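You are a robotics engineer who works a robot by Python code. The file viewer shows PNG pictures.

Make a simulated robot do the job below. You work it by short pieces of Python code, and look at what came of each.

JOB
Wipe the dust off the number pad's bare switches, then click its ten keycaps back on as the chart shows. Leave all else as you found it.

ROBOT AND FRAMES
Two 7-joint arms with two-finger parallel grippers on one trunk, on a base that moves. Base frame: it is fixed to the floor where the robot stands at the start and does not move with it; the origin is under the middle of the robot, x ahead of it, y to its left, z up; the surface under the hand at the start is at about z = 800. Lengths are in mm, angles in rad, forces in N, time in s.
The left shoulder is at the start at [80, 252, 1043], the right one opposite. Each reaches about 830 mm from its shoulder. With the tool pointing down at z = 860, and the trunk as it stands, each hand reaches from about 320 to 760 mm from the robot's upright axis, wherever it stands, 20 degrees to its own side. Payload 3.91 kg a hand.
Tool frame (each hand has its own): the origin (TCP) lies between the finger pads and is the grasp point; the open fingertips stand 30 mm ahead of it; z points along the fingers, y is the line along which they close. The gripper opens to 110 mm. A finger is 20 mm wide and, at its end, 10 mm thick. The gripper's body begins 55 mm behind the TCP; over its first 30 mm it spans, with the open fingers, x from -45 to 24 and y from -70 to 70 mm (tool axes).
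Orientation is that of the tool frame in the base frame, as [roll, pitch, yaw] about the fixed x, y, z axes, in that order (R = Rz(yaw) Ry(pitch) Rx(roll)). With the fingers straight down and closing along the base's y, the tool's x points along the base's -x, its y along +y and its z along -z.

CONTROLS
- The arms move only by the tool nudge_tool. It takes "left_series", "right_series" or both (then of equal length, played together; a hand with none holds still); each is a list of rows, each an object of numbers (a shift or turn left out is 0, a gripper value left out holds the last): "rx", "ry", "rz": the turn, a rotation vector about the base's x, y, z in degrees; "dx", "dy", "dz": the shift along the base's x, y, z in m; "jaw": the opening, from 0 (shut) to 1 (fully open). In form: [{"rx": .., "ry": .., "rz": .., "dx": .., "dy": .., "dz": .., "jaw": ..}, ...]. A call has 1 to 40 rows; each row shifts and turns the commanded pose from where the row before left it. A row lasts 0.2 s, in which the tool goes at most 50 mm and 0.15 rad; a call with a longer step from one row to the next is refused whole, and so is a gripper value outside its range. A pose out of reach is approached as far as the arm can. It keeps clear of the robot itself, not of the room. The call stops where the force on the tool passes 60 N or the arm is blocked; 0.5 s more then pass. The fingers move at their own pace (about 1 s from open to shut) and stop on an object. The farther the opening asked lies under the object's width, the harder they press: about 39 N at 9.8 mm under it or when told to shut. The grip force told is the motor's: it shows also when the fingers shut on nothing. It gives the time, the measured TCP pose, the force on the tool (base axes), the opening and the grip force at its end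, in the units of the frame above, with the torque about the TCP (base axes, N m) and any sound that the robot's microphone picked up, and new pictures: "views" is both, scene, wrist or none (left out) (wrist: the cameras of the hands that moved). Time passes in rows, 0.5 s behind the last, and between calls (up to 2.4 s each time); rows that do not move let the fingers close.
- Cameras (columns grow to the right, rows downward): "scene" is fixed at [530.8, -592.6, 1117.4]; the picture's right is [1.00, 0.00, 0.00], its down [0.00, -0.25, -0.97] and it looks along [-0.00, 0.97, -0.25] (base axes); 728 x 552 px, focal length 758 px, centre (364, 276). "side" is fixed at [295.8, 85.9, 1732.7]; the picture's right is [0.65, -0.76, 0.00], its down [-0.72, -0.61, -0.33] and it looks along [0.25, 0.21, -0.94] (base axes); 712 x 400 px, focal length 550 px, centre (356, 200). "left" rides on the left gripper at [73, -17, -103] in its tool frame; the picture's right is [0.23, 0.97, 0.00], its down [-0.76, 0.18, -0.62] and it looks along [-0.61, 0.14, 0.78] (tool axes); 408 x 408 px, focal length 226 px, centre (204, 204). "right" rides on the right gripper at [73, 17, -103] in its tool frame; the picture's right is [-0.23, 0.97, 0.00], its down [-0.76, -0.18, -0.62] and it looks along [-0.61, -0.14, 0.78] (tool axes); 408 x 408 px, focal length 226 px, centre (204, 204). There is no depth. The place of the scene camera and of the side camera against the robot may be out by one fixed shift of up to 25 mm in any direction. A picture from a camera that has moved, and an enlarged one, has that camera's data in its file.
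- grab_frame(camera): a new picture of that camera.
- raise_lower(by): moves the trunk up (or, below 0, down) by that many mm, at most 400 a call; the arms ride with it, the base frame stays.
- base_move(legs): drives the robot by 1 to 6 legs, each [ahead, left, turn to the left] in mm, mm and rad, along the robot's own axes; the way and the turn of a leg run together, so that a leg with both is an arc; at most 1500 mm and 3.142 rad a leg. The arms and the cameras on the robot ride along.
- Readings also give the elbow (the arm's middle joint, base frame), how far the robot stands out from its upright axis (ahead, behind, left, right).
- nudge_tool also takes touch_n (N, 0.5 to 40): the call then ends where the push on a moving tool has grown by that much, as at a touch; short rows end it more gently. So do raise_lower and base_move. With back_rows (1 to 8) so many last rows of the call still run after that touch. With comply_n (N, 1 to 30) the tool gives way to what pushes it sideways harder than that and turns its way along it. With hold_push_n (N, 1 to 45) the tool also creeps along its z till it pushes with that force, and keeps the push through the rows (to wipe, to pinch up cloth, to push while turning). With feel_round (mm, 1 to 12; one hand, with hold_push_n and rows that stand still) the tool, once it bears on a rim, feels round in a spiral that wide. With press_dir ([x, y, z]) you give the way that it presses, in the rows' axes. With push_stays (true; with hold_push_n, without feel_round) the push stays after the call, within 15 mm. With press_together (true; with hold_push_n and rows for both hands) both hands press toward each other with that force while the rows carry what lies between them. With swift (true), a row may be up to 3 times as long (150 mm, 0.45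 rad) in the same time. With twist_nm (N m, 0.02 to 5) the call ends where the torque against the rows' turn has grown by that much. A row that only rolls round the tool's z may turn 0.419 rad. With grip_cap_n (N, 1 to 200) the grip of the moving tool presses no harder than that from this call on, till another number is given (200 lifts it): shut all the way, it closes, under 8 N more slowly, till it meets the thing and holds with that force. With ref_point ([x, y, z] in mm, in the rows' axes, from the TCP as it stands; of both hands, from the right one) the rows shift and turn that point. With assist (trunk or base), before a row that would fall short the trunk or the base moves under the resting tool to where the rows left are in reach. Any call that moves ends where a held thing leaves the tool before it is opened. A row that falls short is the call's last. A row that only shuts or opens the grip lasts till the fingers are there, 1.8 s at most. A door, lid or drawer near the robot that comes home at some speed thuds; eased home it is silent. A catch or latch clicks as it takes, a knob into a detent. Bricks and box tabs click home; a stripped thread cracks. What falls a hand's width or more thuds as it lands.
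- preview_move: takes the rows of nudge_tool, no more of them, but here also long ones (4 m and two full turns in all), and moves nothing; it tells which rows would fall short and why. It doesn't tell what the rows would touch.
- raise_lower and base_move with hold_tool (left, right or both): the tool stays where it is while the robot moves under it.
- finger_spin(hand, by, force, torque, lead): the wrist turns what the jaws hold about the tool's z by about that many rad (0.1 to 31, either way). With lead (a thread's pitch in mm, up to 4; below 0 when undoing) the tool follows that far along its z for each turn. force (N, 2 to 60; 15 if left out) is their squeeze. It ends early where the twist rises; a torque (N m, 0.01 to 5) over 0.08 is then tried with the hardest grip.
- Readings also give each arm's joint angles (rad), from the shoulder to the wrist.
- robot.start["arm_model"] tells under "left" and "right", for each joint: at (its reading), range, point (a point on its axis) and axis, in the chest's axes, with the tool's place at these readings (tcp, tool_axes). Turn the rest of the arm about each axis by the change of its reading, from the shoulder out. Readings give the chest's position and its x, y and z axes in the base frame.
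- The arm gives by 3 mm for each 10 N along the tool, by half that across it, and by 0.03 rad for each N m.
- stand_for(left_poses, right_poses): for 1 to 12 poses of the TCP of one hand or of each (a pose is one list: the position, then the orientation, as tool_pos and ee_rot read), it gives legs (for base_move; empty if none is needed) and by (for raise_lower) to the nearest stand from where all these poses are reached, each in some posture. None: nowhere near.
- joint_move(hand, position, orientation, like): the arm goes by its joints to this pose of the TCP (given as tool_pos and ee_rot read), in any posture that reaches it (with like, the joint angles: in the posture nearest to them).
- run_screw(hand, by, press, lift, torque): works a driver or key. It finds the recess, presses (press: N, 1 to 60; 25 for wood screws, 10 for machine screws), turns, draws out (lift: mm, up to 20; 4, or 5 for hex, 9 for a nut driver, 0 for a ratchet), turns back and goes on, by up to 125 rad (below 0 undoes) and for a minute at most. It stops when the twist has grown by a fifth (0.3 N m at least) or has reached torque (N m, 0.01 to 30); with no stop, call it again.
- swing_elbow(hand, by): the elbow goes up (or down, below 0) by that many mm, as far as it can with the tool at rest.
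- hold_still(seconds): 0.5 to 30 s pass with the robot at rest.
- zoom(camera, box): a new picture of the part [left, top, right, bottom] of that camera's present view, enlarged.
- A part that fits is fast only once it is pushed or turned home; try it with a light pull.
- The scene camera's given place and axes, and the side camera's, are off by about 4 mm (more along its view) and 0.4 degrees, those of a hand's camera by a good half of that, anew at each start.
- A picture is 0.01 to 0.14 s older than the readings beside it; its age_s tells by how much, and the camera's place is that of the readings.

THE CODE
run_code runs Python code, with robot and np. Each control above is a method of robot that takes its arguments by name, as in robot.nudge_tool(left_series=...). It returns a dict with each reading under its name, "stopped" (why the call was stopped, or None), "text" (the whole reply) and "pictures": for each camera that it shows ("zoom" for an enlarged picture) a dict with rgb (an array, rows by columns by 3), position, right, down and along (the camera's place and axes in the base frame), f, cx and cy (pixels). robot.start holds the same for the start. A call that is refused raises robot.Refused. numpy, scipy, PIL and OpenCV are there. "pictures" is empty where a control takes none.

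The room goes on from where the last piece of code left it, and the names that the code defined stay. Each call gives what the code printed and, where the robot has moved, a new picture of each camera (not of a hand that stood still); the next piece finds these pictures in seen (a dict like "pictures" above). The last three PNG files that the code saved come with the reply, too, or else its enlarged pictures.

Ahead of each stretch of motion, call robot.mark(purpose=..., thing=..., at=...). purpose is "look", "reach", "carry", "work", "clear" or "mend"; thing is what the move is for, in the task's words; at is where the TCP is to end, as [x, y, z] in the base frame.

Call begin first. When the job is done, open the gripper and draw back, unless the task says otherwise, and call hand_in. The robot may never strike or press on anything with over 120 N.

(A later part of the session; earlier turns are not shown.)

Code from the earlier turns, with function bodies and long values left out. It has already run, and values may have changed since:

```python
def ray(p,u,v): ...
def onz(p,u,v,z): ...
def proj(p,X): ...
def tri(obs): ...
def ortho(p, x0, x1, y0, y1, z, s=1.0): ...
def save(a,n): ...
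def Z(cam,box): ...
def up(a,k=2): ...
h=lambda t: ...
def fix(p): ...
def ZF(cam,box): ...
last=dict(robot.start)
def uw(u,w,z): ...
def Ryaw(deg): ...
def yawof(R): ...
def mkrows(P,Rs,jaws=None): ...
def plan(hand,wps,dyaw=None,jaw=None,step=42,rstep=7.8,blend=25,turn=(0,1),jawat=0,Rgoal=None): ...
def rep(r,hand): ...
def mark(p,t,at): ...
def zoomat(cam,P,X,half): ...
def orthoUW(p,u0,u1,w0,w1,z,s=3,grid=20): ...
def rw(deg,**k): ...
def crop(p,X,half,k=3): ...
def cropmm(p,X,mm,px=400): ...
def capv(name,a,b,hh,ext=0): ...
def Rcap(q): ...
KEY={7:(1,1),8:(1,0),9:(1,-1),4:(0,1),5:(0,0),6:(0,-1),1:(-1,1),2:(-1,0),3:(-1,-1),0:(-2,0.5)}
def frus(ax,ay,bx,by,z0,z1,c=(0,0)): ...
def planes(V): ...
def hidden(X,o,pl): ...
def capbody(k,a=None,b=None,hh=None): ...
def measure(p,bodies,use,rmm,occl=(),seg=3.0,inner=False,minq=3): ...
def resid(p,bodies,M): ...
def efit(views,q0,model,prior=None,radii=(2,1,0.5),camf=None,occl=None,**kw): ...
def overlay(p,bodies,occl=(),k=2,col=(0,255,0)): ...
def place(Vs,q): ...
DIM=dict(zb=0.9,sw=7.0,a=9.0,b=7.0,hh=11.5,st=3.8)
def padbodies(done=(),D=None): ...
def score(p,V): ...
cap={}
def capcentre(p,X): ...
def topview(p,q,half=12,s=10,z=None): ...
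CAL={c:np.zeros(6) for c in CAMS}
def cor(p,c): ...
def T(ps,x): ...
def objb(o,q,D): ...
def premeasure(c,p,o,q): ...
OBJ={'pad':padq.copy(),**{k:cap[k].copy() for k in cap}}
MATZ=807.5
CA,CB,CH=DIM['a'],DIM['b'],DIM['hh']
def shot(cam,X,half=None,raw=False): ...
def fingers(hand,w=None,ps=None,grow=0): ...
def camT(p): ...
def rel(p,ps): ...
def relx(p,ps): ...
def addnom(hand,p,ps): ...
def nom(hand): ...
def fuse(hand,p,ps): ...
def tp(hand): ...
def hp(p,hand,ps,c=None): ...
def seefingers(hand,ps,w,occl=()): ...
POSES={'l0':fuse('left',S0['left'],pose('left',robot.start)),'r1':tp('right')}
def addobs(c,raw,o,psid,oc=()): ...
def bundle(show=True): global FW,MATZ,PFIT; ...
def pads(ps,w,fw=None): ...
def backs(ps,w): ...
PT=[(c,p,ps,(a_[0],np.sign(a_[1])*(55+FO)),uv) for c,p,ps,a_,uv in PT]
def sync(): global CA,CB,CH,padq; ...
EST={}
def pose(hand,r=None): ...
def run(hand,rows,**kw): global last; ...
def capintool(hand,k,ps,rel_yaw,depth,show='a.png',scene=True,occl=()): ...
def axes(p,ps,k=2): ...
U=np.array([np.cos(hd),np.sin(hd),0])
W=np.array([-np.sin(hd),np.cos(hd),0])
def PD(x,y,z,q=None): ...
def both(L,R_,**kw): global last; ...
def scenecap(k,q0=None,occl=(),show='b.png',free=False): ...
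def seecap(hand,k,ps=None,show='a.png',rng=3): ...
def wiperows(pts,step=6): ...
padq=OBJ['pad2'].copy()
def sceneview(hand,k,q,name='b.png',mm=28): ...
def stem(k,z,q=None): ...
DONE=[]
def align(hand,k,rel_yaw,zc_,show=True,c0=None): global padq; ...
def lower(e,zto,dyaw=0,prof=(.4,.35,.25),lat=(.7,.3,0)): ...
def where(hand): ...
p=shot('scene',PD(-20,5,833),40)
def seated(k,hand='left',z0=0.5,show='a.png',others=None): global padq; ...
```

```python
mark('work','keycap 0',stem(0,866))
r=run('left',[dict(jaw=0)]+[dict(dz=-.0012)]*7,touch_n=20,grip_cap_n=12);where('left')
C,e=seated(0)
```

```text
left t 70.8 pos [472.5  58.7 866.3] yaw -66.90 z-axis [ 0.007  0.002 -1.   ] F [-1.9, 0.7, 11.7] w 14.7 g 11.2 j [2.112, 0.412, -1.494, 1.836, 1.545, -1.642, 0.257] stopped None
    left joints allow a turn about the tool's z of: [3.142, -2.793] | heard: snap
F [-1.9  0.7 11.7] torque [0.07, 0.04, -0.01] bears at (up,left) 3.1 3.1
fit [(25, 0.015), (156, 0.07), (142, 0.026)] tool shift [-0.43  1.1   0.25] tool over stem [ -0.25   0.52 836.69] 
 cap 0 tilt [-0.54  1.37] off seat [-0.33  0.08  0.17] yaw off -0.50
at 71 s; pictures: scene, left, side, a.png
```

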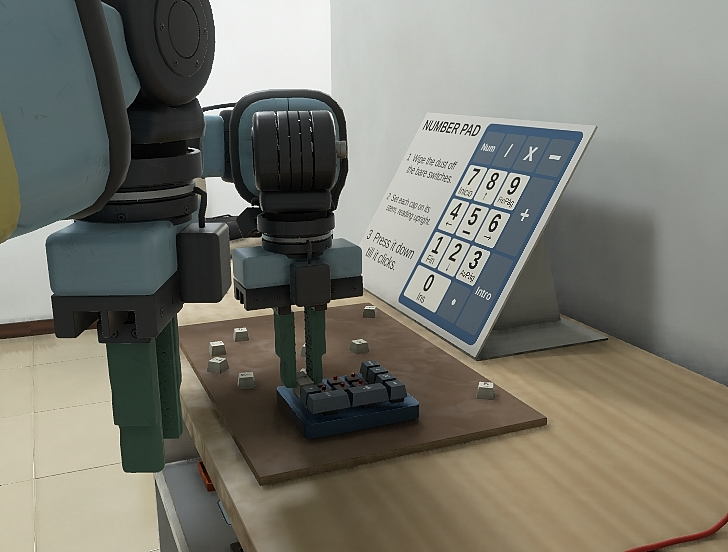

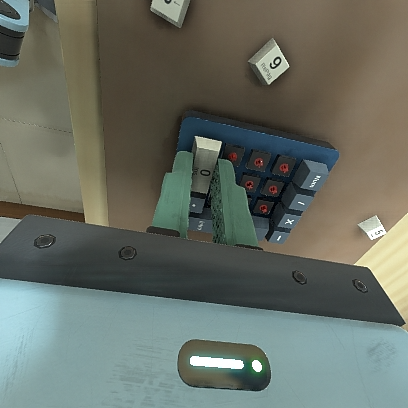

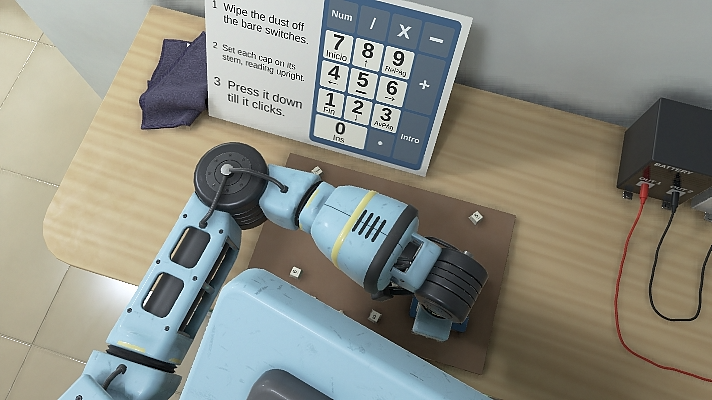

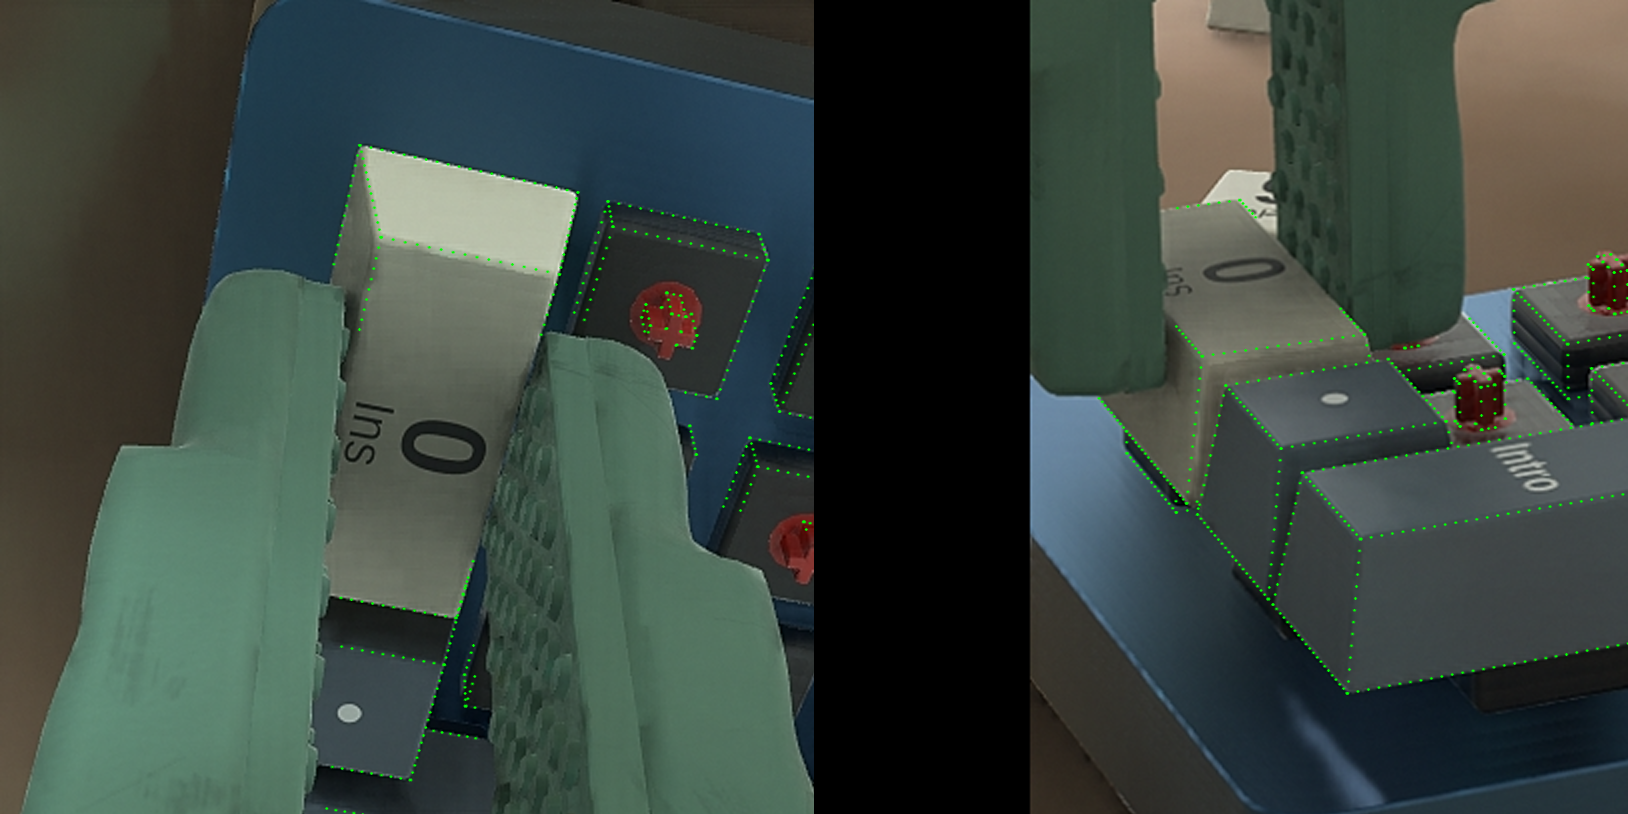

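```python
r=run('left',[dict(dz=.005),dict(dz=.0032),{},{},{}]);print(r.get('left_mean force'))
C,e=seated(0)
```

```text
left t 72.5 pos [472.5  60.5 867.8] yaw -66.90 z-axis [ 0.005  0.003 -1.   ] F [1.6, 0.3, 0.5] w 14.8 g 11.2 j [2.114, 0.412, -1.489, 1.836, 1.55, -1.648, 0.255] stopped None
    left joints allow a turn about the tool's z of: [3.142, -2.618]
[-1.07, 0.2, 0.01]
fit [(20, 0.042), (156, 0.111), (104, 0.049)] tool shift [-0.96  1.98  0.81] tool over stem [ -0.46   0.84 838.34] 
 cap 0 tilt [-1.04  2.6 ] off seat [-0.63  0.22  1.5 ] yaw off -0.64
at 73 s; pictures: scene, side, a.png
```

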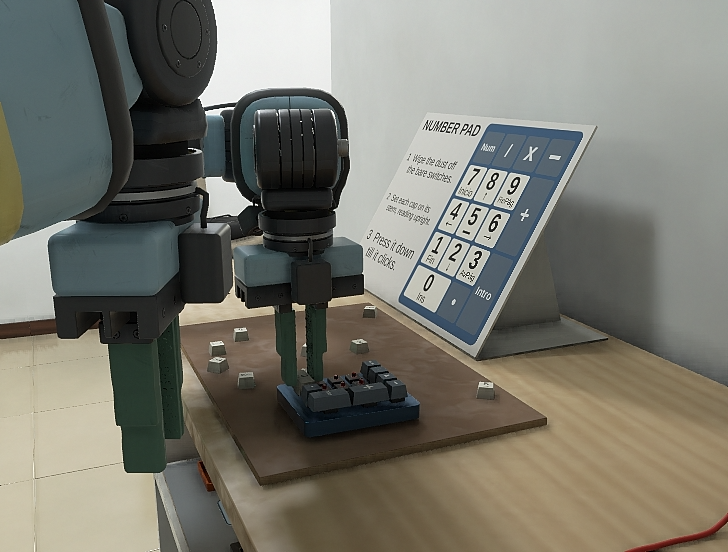

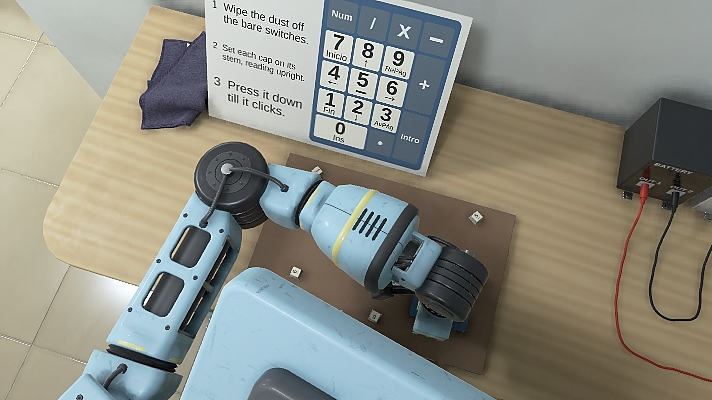

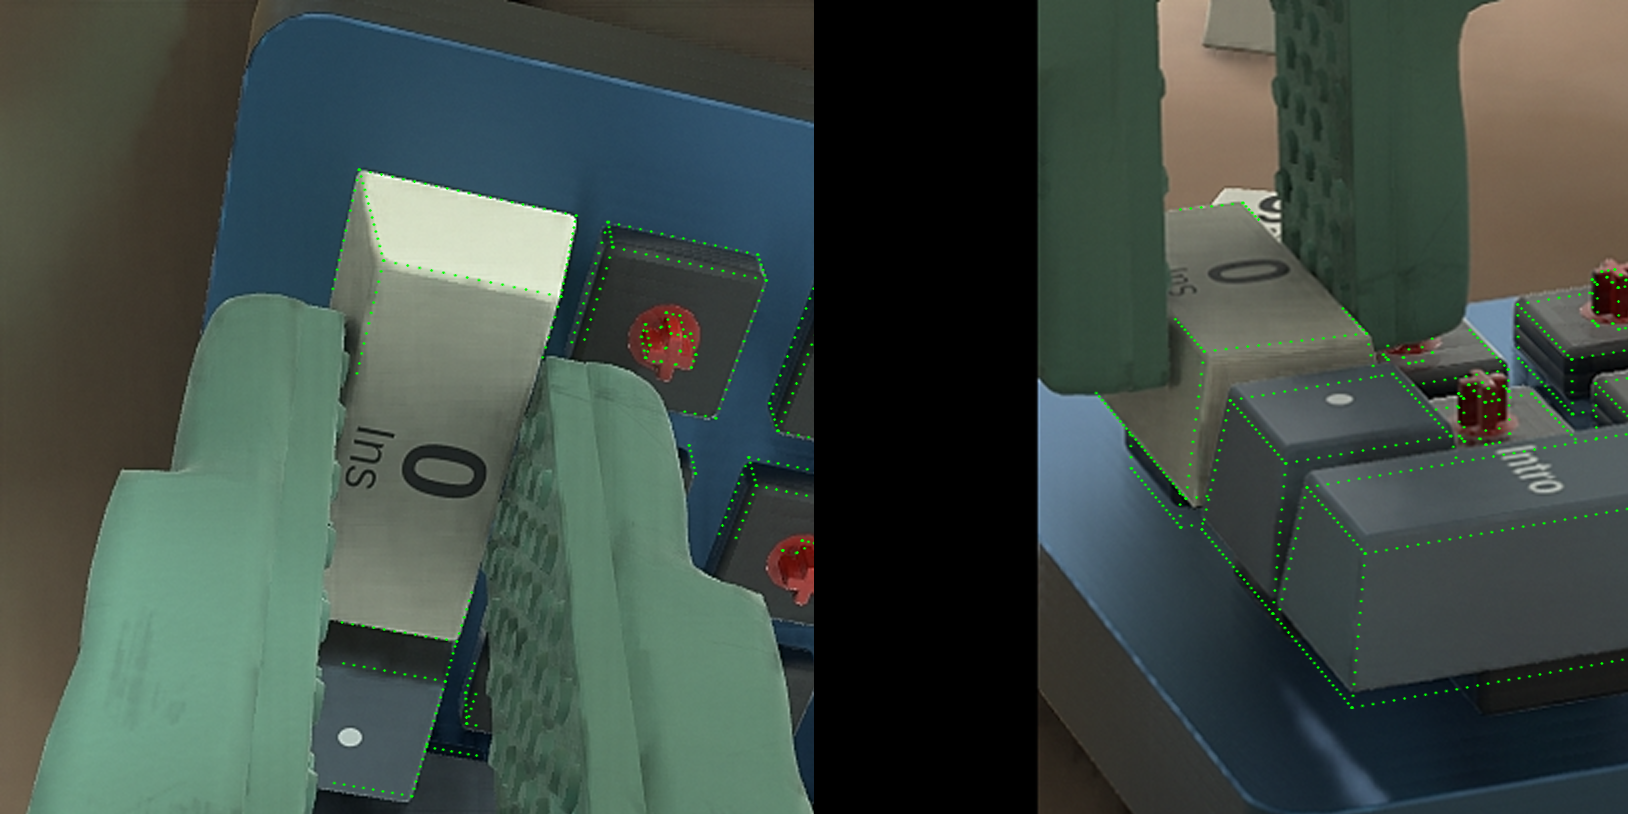

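```python
DONE=[0];padq=np.array([511.23,66.57,828.02,23.3,0,0])
def goto(k,yaw,pre=(),depth=4.5):
    p0=pose('left')[0];mark('clear','keycap %d'%DONE[-1],p0+[0,0,25])
    tgt=np.r_[cap[k][:2],MATZ+CH+30+6]
    rows=plan('left',[[p0[0],p0[1],898],[tgt[0],tgt[1],896],tgt],dyaw=yaw-yawof(pose('left')[1]),jaw=26,jawat=.2,blend=22,turn=(.06,.88),step=38,rstep=8.3)
    pv=robot.preview_move(left_series=rows)['text']
    if pv.strip()!='every row is in reach': print('NOT RUN',pv);return
    if pre:
        r=run('left',list(pre))
        if r['stopped']: return r
    mark('reach','keycap %d'%k,np.r_[cap[k][:2],MATZ+CH+30-depth])
    return run('left',rows)
def overcap(k,show='a.png'):
    """tool and loose cap from the hand camera and the scene camera together"""
    ps=tp('left');w=last['left_gripper_width'];c=cap[k].copy()
    q,_=seecap('left',k,ps,None,3);c=q
    raws=[shot('left',c[:3]+[0,0,8],48,raw=True),shot('scene',c[:3]+[0,0,18],raw=True)]
    tool=lambda x:(ps[0]+x[:3],ps[1]);cq=lambda x:c+[x[3],x[4],0,x[5],0,0]
    oth=place(padbodies(DONE)[0]+[frus(58,49,58,49,-20,-4.5,(0,-9.5))],padq)+[place([capbody(j)],cap[j])[0] for j in cap if j!=k and j not in DONE]
    def model(x,i):
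        B=place([capbody(k)],cq(x))
        return (B+fingers('left',w,tool(x),grow=.8),[0]) if i==0 else (B+pads(tool(x),w)+backs(tool(x),w),[0,1,2])
    camf=lambda x,i:hp(raws[0],'left',tool(x)) if i==0 else cor(raws[1],CAL['scene'])
    x,st,Ms=efit(raws,np.zeros(6),model,prior=np.array([.2,.2,.2,.05,.05,.02]),radii=(1.6,.9,.5),camf=camf,occl=[[],oth],seg=2.5)
    cap[k]=cq(x);EST['left']=tl=tool(x)
    print('fit',st,'tool shift',x[:3].round(2),'tips from cap top (cap axes)',(Rcap(cap[k]).T@(T(tl,(0,0,30))-cap[k][:3]-[0,0,CH])).round(2))
    if show:
        B,_=model(x,0);a=overlay(camf(x,0),B[:1],B[1:]);tv=topview(camf(x,0),cap[k],12,8);a[:len(tv),:len(tv)]=tv
        B,_=model(x,1);b=overlay(cropmm(camf(x,1),cap[k][:3]+[0,0,15],34,408),B[:3],B[3:]+oth);save(np.hstack([a[:814,:814],b[:814,:814]]),show)
r=goto(6,cap[6][3]-90,[dict(dz=-.0016),{},dict(jaw=20/110)])
FO=0.85;PT=[(c,p,ps,(a_[0],np.sign(a_[1])*(55+FO)),uv) for c,p,ps,a_,uv in PT]
POSES['l3']=tp('left');w=last['left_gripper_width']
addobs('left',shot('left',cap[6][:3]+[0,0,6],45,raw=True),6,'l3',fingers('left',ps=POSES['l3'],grow=1))
keep={k:cap[k].copy() for k in (8,9)};old=OBJ['pad2'].copy();bundle(False);pq_=padq.copy();sync();cap.update(keep);padq=pq_+OBJ['pad2']-old
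cap[9]=np.array([471,127.5,MATZ,80,0,0]);cap[8][2]=MATZ
overcap(6)
```

```text
left t 74.0 pos [473.6  60.5 866.9] yaw -66.90 z-axis [ 0.005  0.003 -1.   ] F [0.3, 0.1, 0.2] w 19.7 g 0.1 j [2.112, 0.412, -1.491, 1.834, 1.546, -1.646, 0.255] stopped None
    left joints allow a turn about the tool's z of: [3.142, -2.793]
left t 77.3 pos [378.8 265.5 853. ] yaw 16.71 z-axis [ 0.003 -0.004 -1.   ] F [0.0, 0.5, 0.0] w 25.5 g 0.1 j [2.054, 1.152, -1.477, 2.363, 1.548, -1.599, 1.501] stopped None
    left joints allow a turn about the tool's z of: [4.363, -1.396]
left 6 [-0.81 -0.03  0.51] [(21, 0.037)]
scene [ 2.5   0.59 -7.22  0.17 -0.26  0.11]
side [-0.65  4.71  2.58  0.27 -0.02 -0.19]
left [ 1.26 -0.92 -1.36 -0.14  0.05  0.12]
right [ 0.96  0.32  0.77  0.07  0.1  -0.02]
{'zb': 0.42, 'sw': 6.65, 'a': 8.95, 'b': 6.93, 'hh': 11.67, 'st': 3.8} mat 807.81 fw 9.79 rms 0.41
{'l0': array([0.26, 0.02, 0.12]), 'r1': array([-0.33, -0.31,  0.54]), 'r0': array([-0.05, -0.12, -0.19]), 'l1': array([ 0.53, -0.12, -0.02]), 'l2': array([-0.14, -0.04, -0.05]), 'l3': array([-0.28,  0.59, -0.03])}
cap 6 [378.89 266.67 107.17] moved by [ 0.31 -0.61  0.35] [(31, 0.03)]
fit [(25, 0.053), (19, 0.046)] tool shift [-0.   -0.13  0.49] tips from cap top (cap axes) [-1.29  1.29  3.59]
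at 77 s; pictures: scene, left, side, a.png
```

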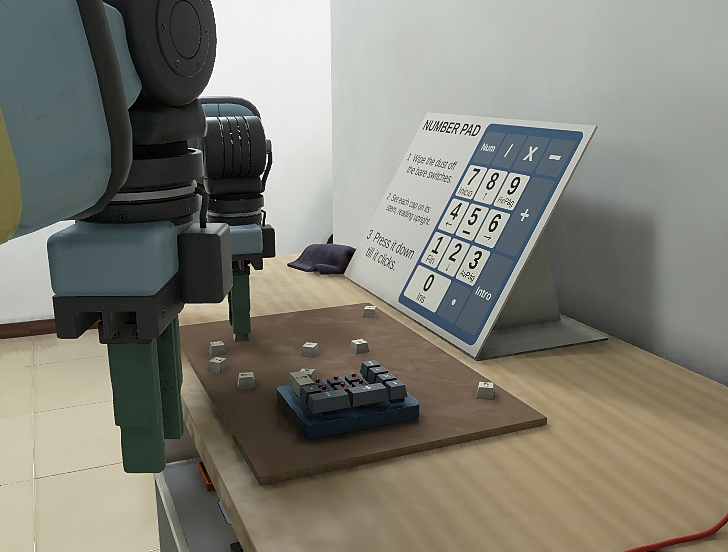

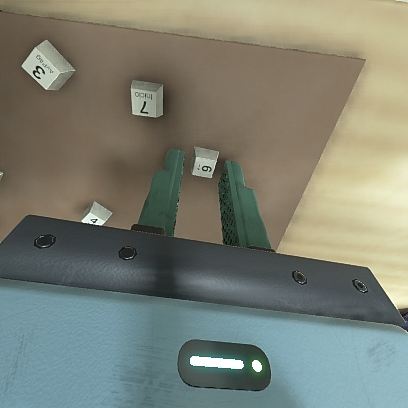

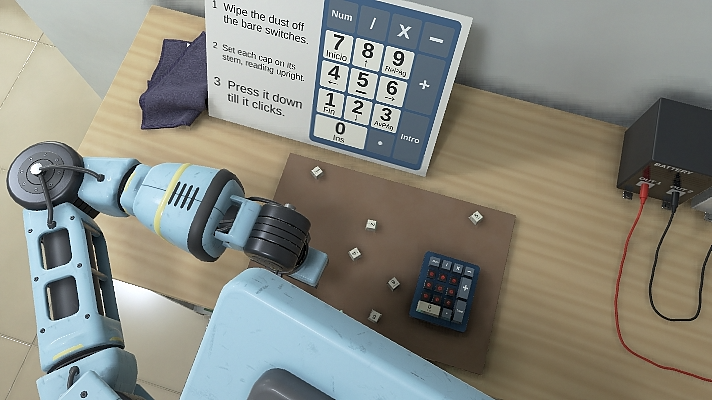

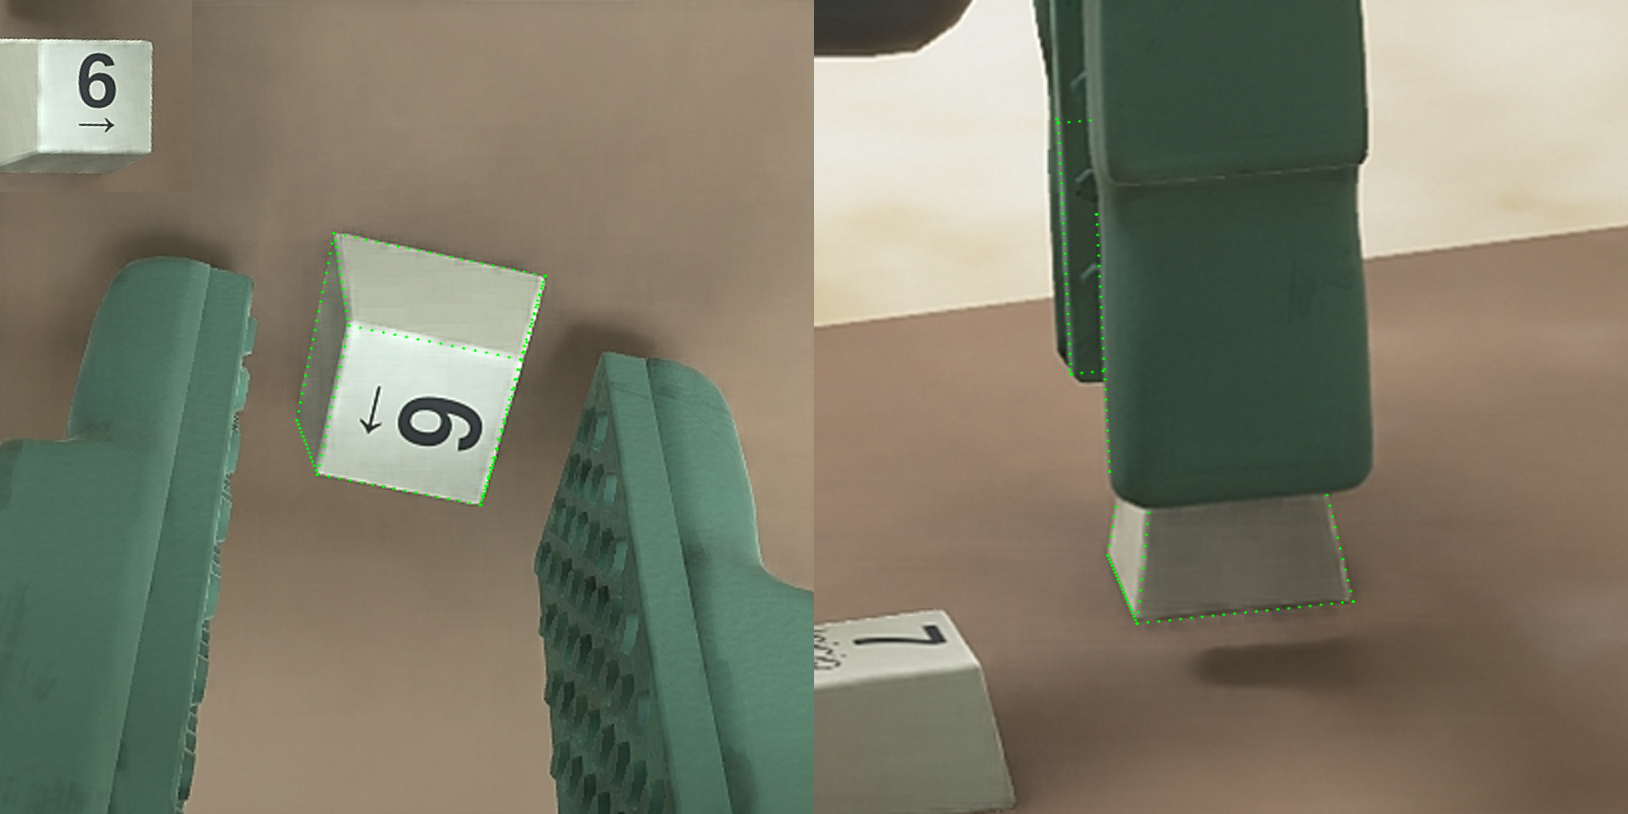

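```python
def grab(k,rel,depth=4.5,bias=(0,0),dzfix=0,close=True):
    tgt=cap[k][:3]+Rcap(cap[k])@np.array([bias[0],bias[1],CH-depth+30+dzfix])
    rows=plan('left',[tgt],Rgoal=Ryaw(cap[k][3]-rel),step=5)
    r=run('left',rows+([dict(jaw=0)] if close else []),grip_cap_n=12)
    if close: print('depth by width %.1f'%wdepth())
    return r
def wdepth(): return (last['left_gripper_width']+0.06*last['left_gripper_force']-2*CB)/(2*(CA-CB)/CH)
def carry(k,rel,dyaw,bias=(0,0),hov=11):
    d=wdepth();zc_=30+CH-d;p0=tp('left');EST['left']=p0;p0=p0[0]
    tgt=stem(k,padq[2]+DIM['zb']+hov+zc_)+Rcap(padq)@np.array([bias[0],bias[1],0])
    mark('carry','keycap %d'%k,tgt-[0,0,hov-1.4])
    rows=plan('left',[[p0[0],p0[1],896],[tgt[0],tgt[1],904],tgt],dyaw=dyaw,blend=22,turn=(.06,.88),step=34,rstep=8.3)
    pv=robot.preview_move(left_series=rows)['text']
    if pv.strip()!='every row is in reach': print('NOT RUN',pv);return
    r=run('left',rows)
    if not r['stopped']:
        c0=Ryaw(-rel).T@np.array([-bias[0],-bias[1],0])+[0,0,zc_]
        return align('left',k,rel,zc_,c0=c0)
r=grab(6,90,bias=(0,.6),dzfix=.6)
if abs(r['left_ft_force'][2])<2 and 3<wdepth()<6.5: C,e=carry(6,90,padq[3]-90-yawof(pose('left')[1]),bias=(0,.9))
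```

```text
left t 79.4 pos [379.  265.6 846.7] yaw 17.62 z-axis [ 0.002  0.004 -1.   ] F [-0.4, 0.0, 2.5] w 14.1 g 11.4 j [2.042, 1.145, -1.484, 2.36, 1.529, -1.599, 1.518] stopped None
    left joints allow a turn about the tool's z of: [4.538, -1.396]
depth by width 2.7
at 79 s; pictures: scene, left, side
```

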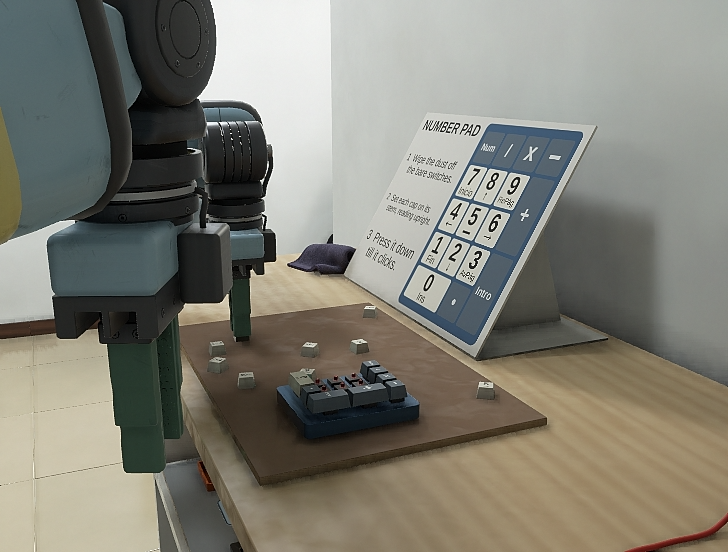

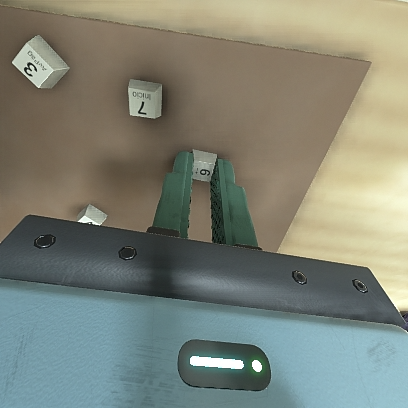

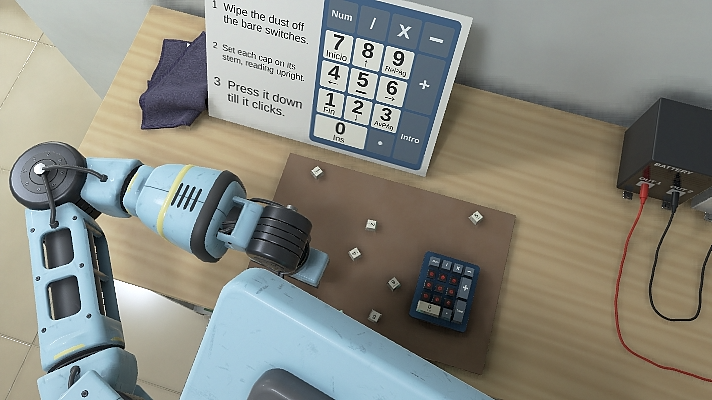

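```python
sceneview('left',6,cap[6],'a.png')
mark('carry','keycap 6',stem(6,868))
r=run('left',[dict(dz=.0015),dict(dz=.002)]);print(wdepth())
sceneview('left',6,cap[6])
```

```text
tcp [378.96 265.86 846.61]
left t 80.6 pos [380.1 266.  850.3] yaw 17.62 z-axis [ 0.     0.006 -1.   ] F [1.7, -0.4, 2.2] w 0.0 g 14.6 j [2.047, 1.143, -1.477, 2.356, 1.541, -1.606, 1.518] stopped stopped in row 2 (left hand): the held thing left the tool; the commanded pose is now the measured one
    left joints allow a turn about the tool's z of: [4.538, -1.396] | stopped in row 2 (left hand): the held thing left the tool; the commanded pose is now the measured one
-37.430691162896295
tcp [379.89 265.95 850.17]
at 81 s; pictures: scene, left, side, a.png, b.png
```

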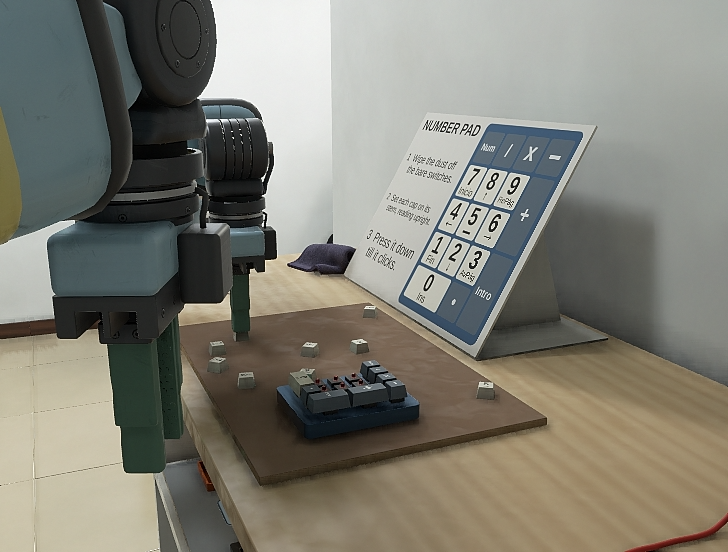

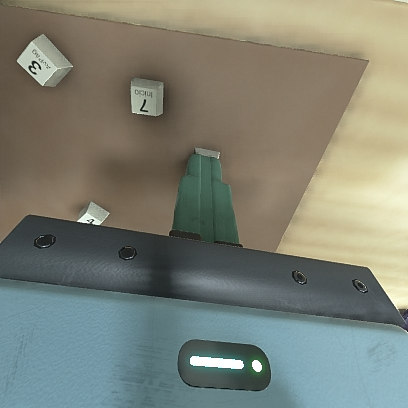

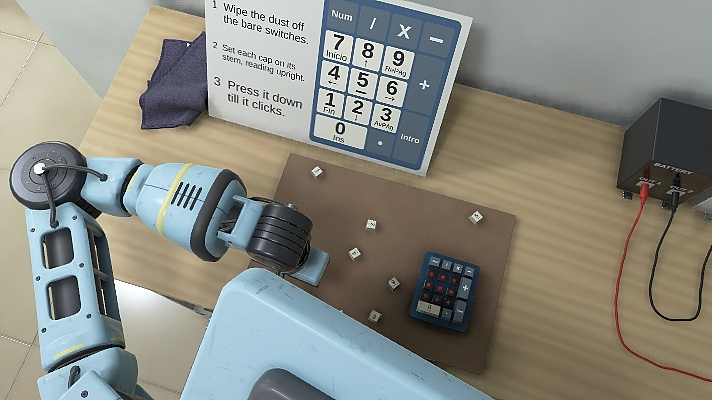

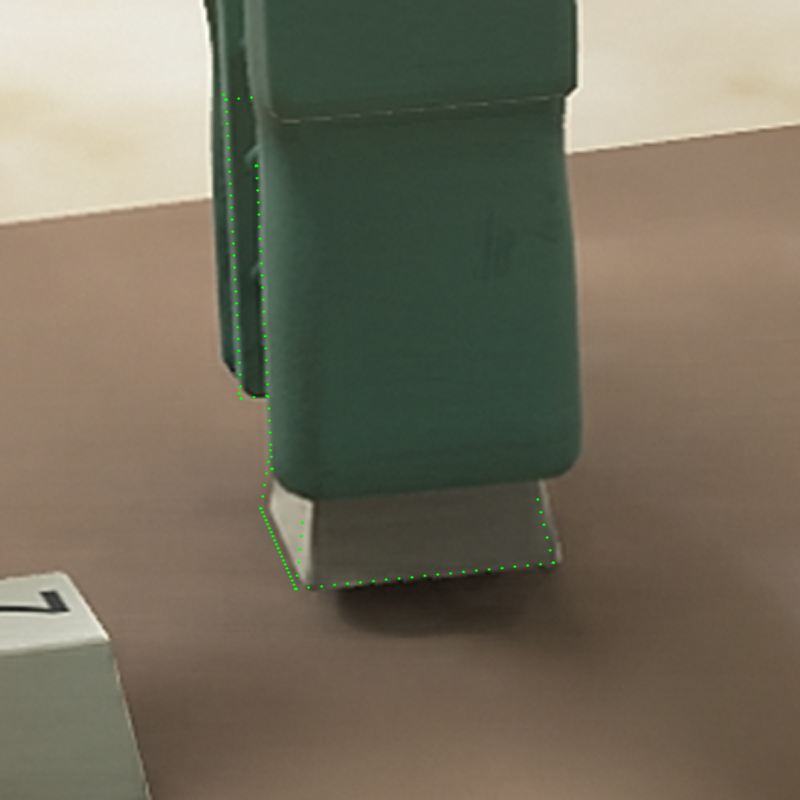

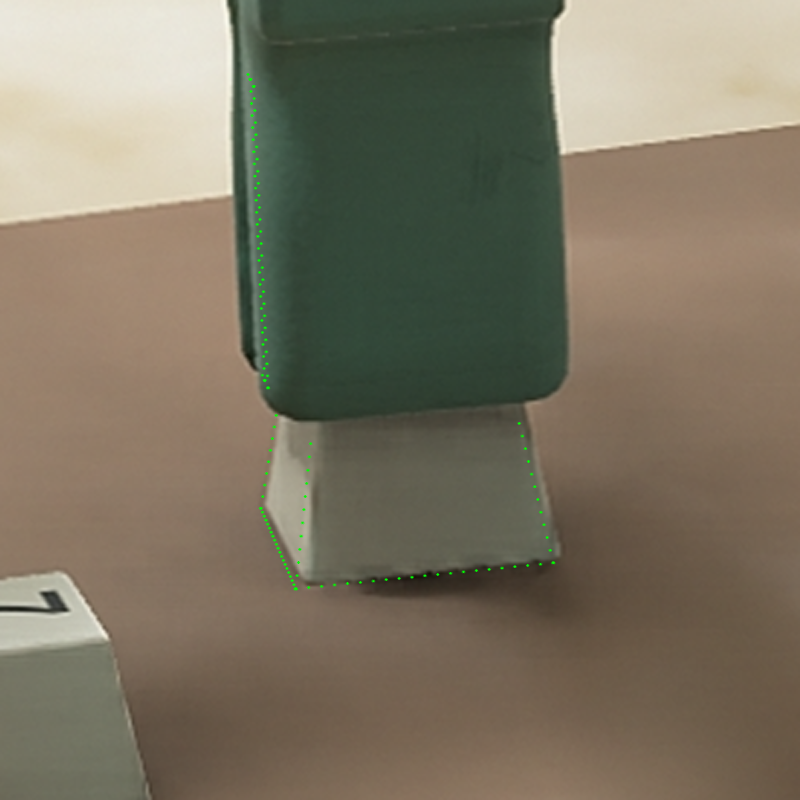

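```python
cap[6]=cap[6]+[0.35,0.3,0,1.5,0,0]
k=6;ps=tp('left');EST['left']=ps
tgt=cap[k][:3]+Rcap(cap[k])@np.array([0,10,CH-5+30])
mark('mend','keycap 6',tgt)
rows=[dict(dz=.002,jaw=24/110)]
EST['left']=(ps[0]+[0,0,2],ps[1])
rows+=plan('left',[tgt+[0,0,7],tgt],Rgoal=Ryaw(cap[k][3]-90),step=5,blend=3)+[dict(jaw=0),{},{},{}]
r=run('left',rows,grip_cap_n=12);print(r['left_mean force'],wdepth())
def handview(k,name='a.png'):
    ps=tp('left');p=hp(shot('left',T(ps,(-3,0,32)),40,raw=True),'left',ps);save(overlay(p,place([capbody(k)],cap[k]),fingers('left',ps=ps)),name)
handview(6);sceneview('left',6,cap[6])
```

```text
left t 83.8 pos [369.7 263.9 844. ] yaw 19.06 z-axis [ 0.     0.003 -1.   ] F [0.1, 0.2, 1.0] w 14.8 g 9.3 j [2.03, 1.152, -1.478, 2.391, 1.524, -1.597, 1.569] stopped None
    left joints allow a turn about the tool's z of: [4.538, -1.396]
[0.13, 0.08, 0.96] 4.3458560547130825
tcp [369.34 263.81 843.47]
at 84 s; pictures: scene, left, side, a.png, b.png
```

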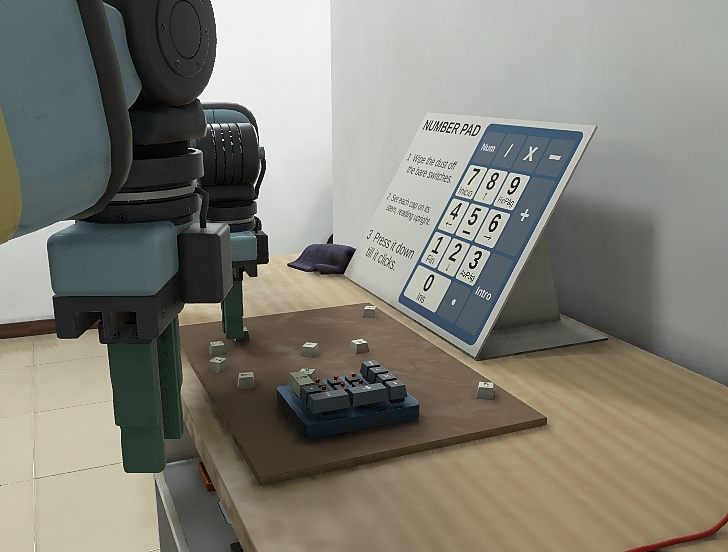

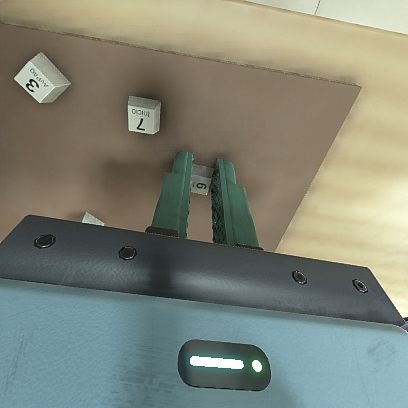

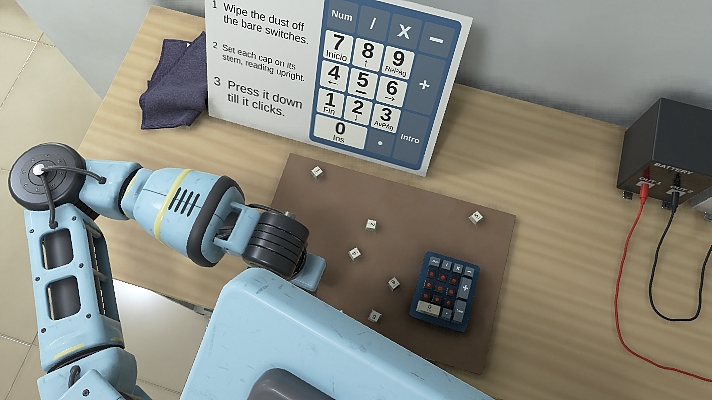

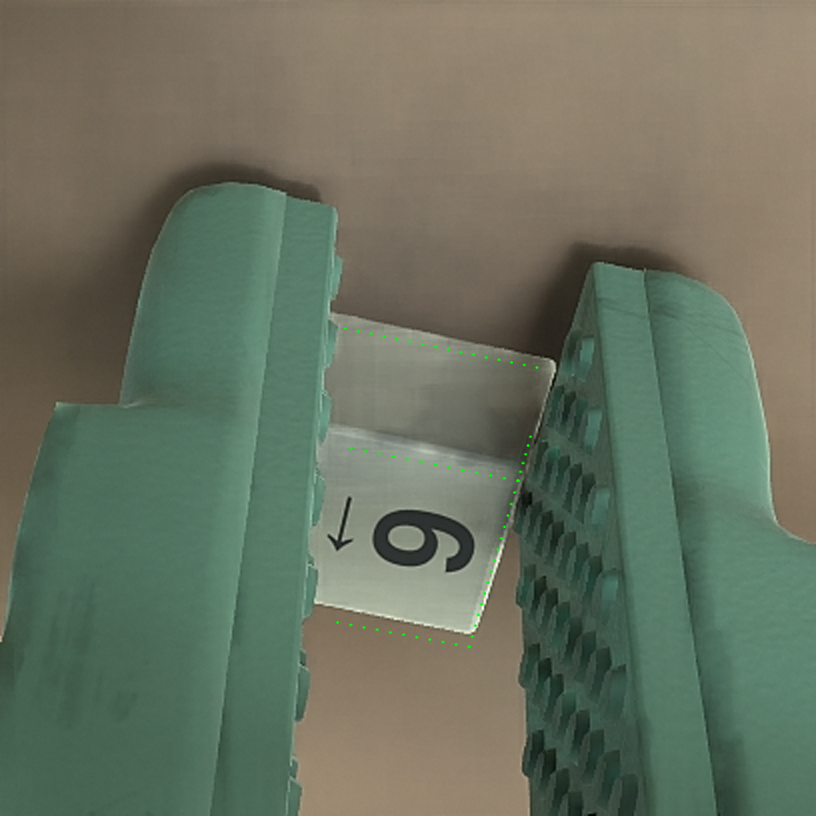

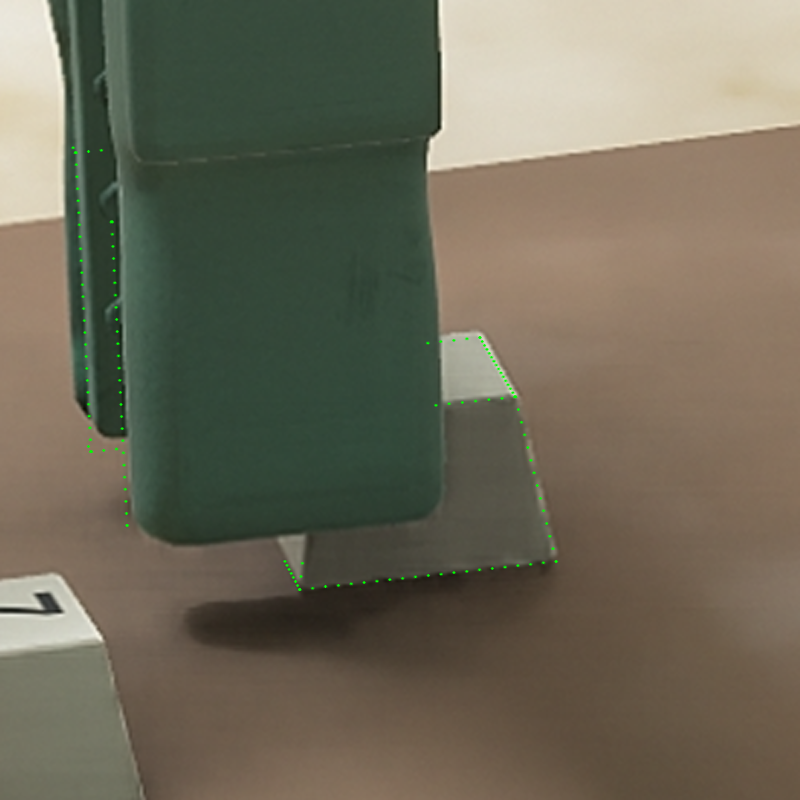

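```python
mark('carry','keycap 6',stem(6,868))
r=run('left',[dict(dz=.0015),dict(dz=.0015),{},{},{}]);print(r['left_mean force'],wdepth())
handview(6);sceneview('left',6,cap[6])
```

```text
left t 84.9 pos [370.3 263.8 846.5] yaw 19.06 z-axis [ 0.     0.003 -1.   ] F [0.0, -0.6, 0.4] w 14.5 g 10.9 j [2.035, 1.152, -1.473, 2.391, 1.534, -1.602, 1.571] stopped None
    left joints allow a turn about the tool's z of: [4.538, -1.396]
[0.03, 0.0, 0.03] 3.7573727214447263
tcp [370.15 264.25 846.82]
at 85 s; pictures: scene, left, side, a.png, b.png
```

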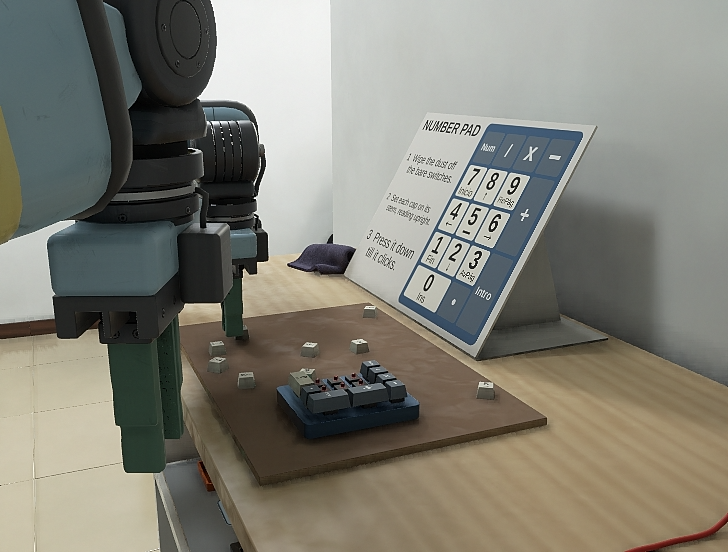

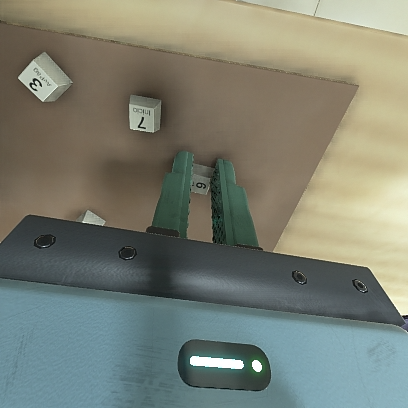

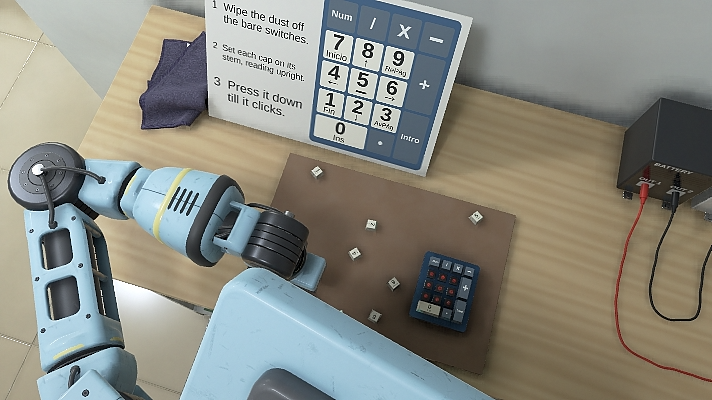

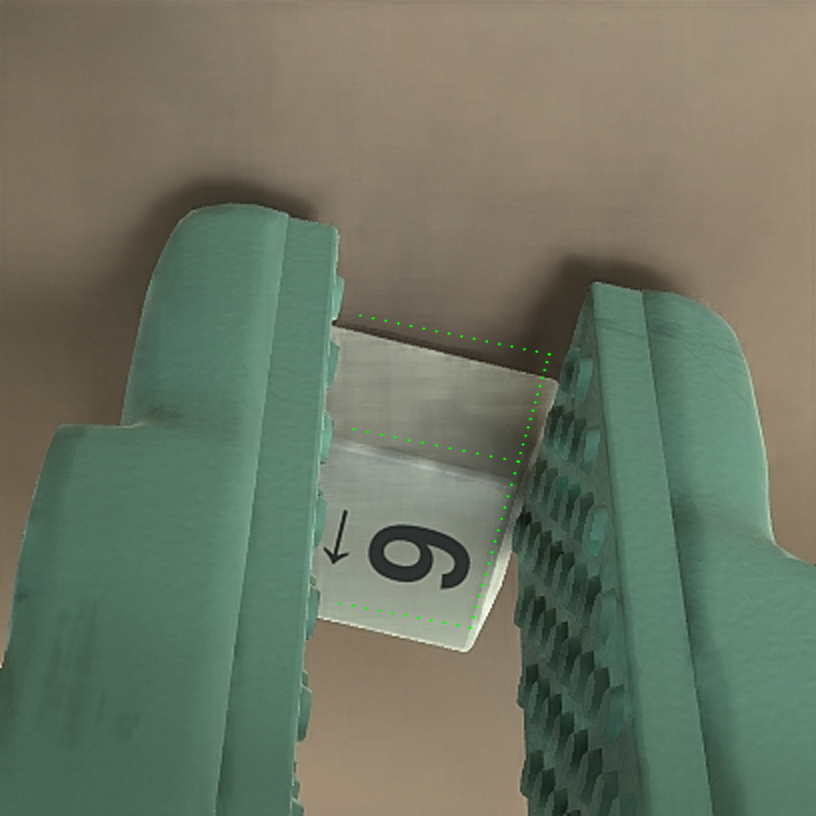

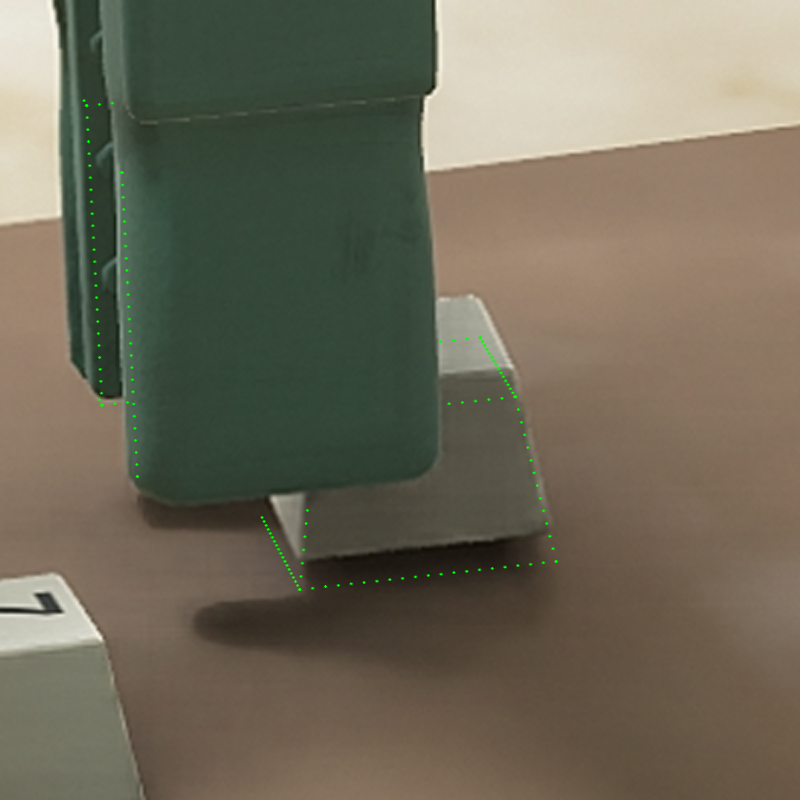

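```python
a=Z('left',[165,145,240,220])['rgb']
r=robot.hold_still(seconds=2);last={**last,**r};rep(r,'left');print(wdepth())
b=Z('left',[165,145,240,220])['rgb'];save(up(np.hstack([a,b])),'a.png');sceneview('left',6,cap[6])
```

```text
left t 86.9 pos [370.3 263.9 846.4] yaw 19.06 z-axis [ 0.     0.003 -1.   ] F [0.1, -0.5, 0.7] w 14.5 g 11.3 j [2.035, 1.152, -1.473, 2.391, 1.534, -1.602, 1.571] stopped None
    
3.8266060547704175
tcp [370.14 264.35 846.72]
at 87 s; pictures: scene, side, a.png, b.png
```

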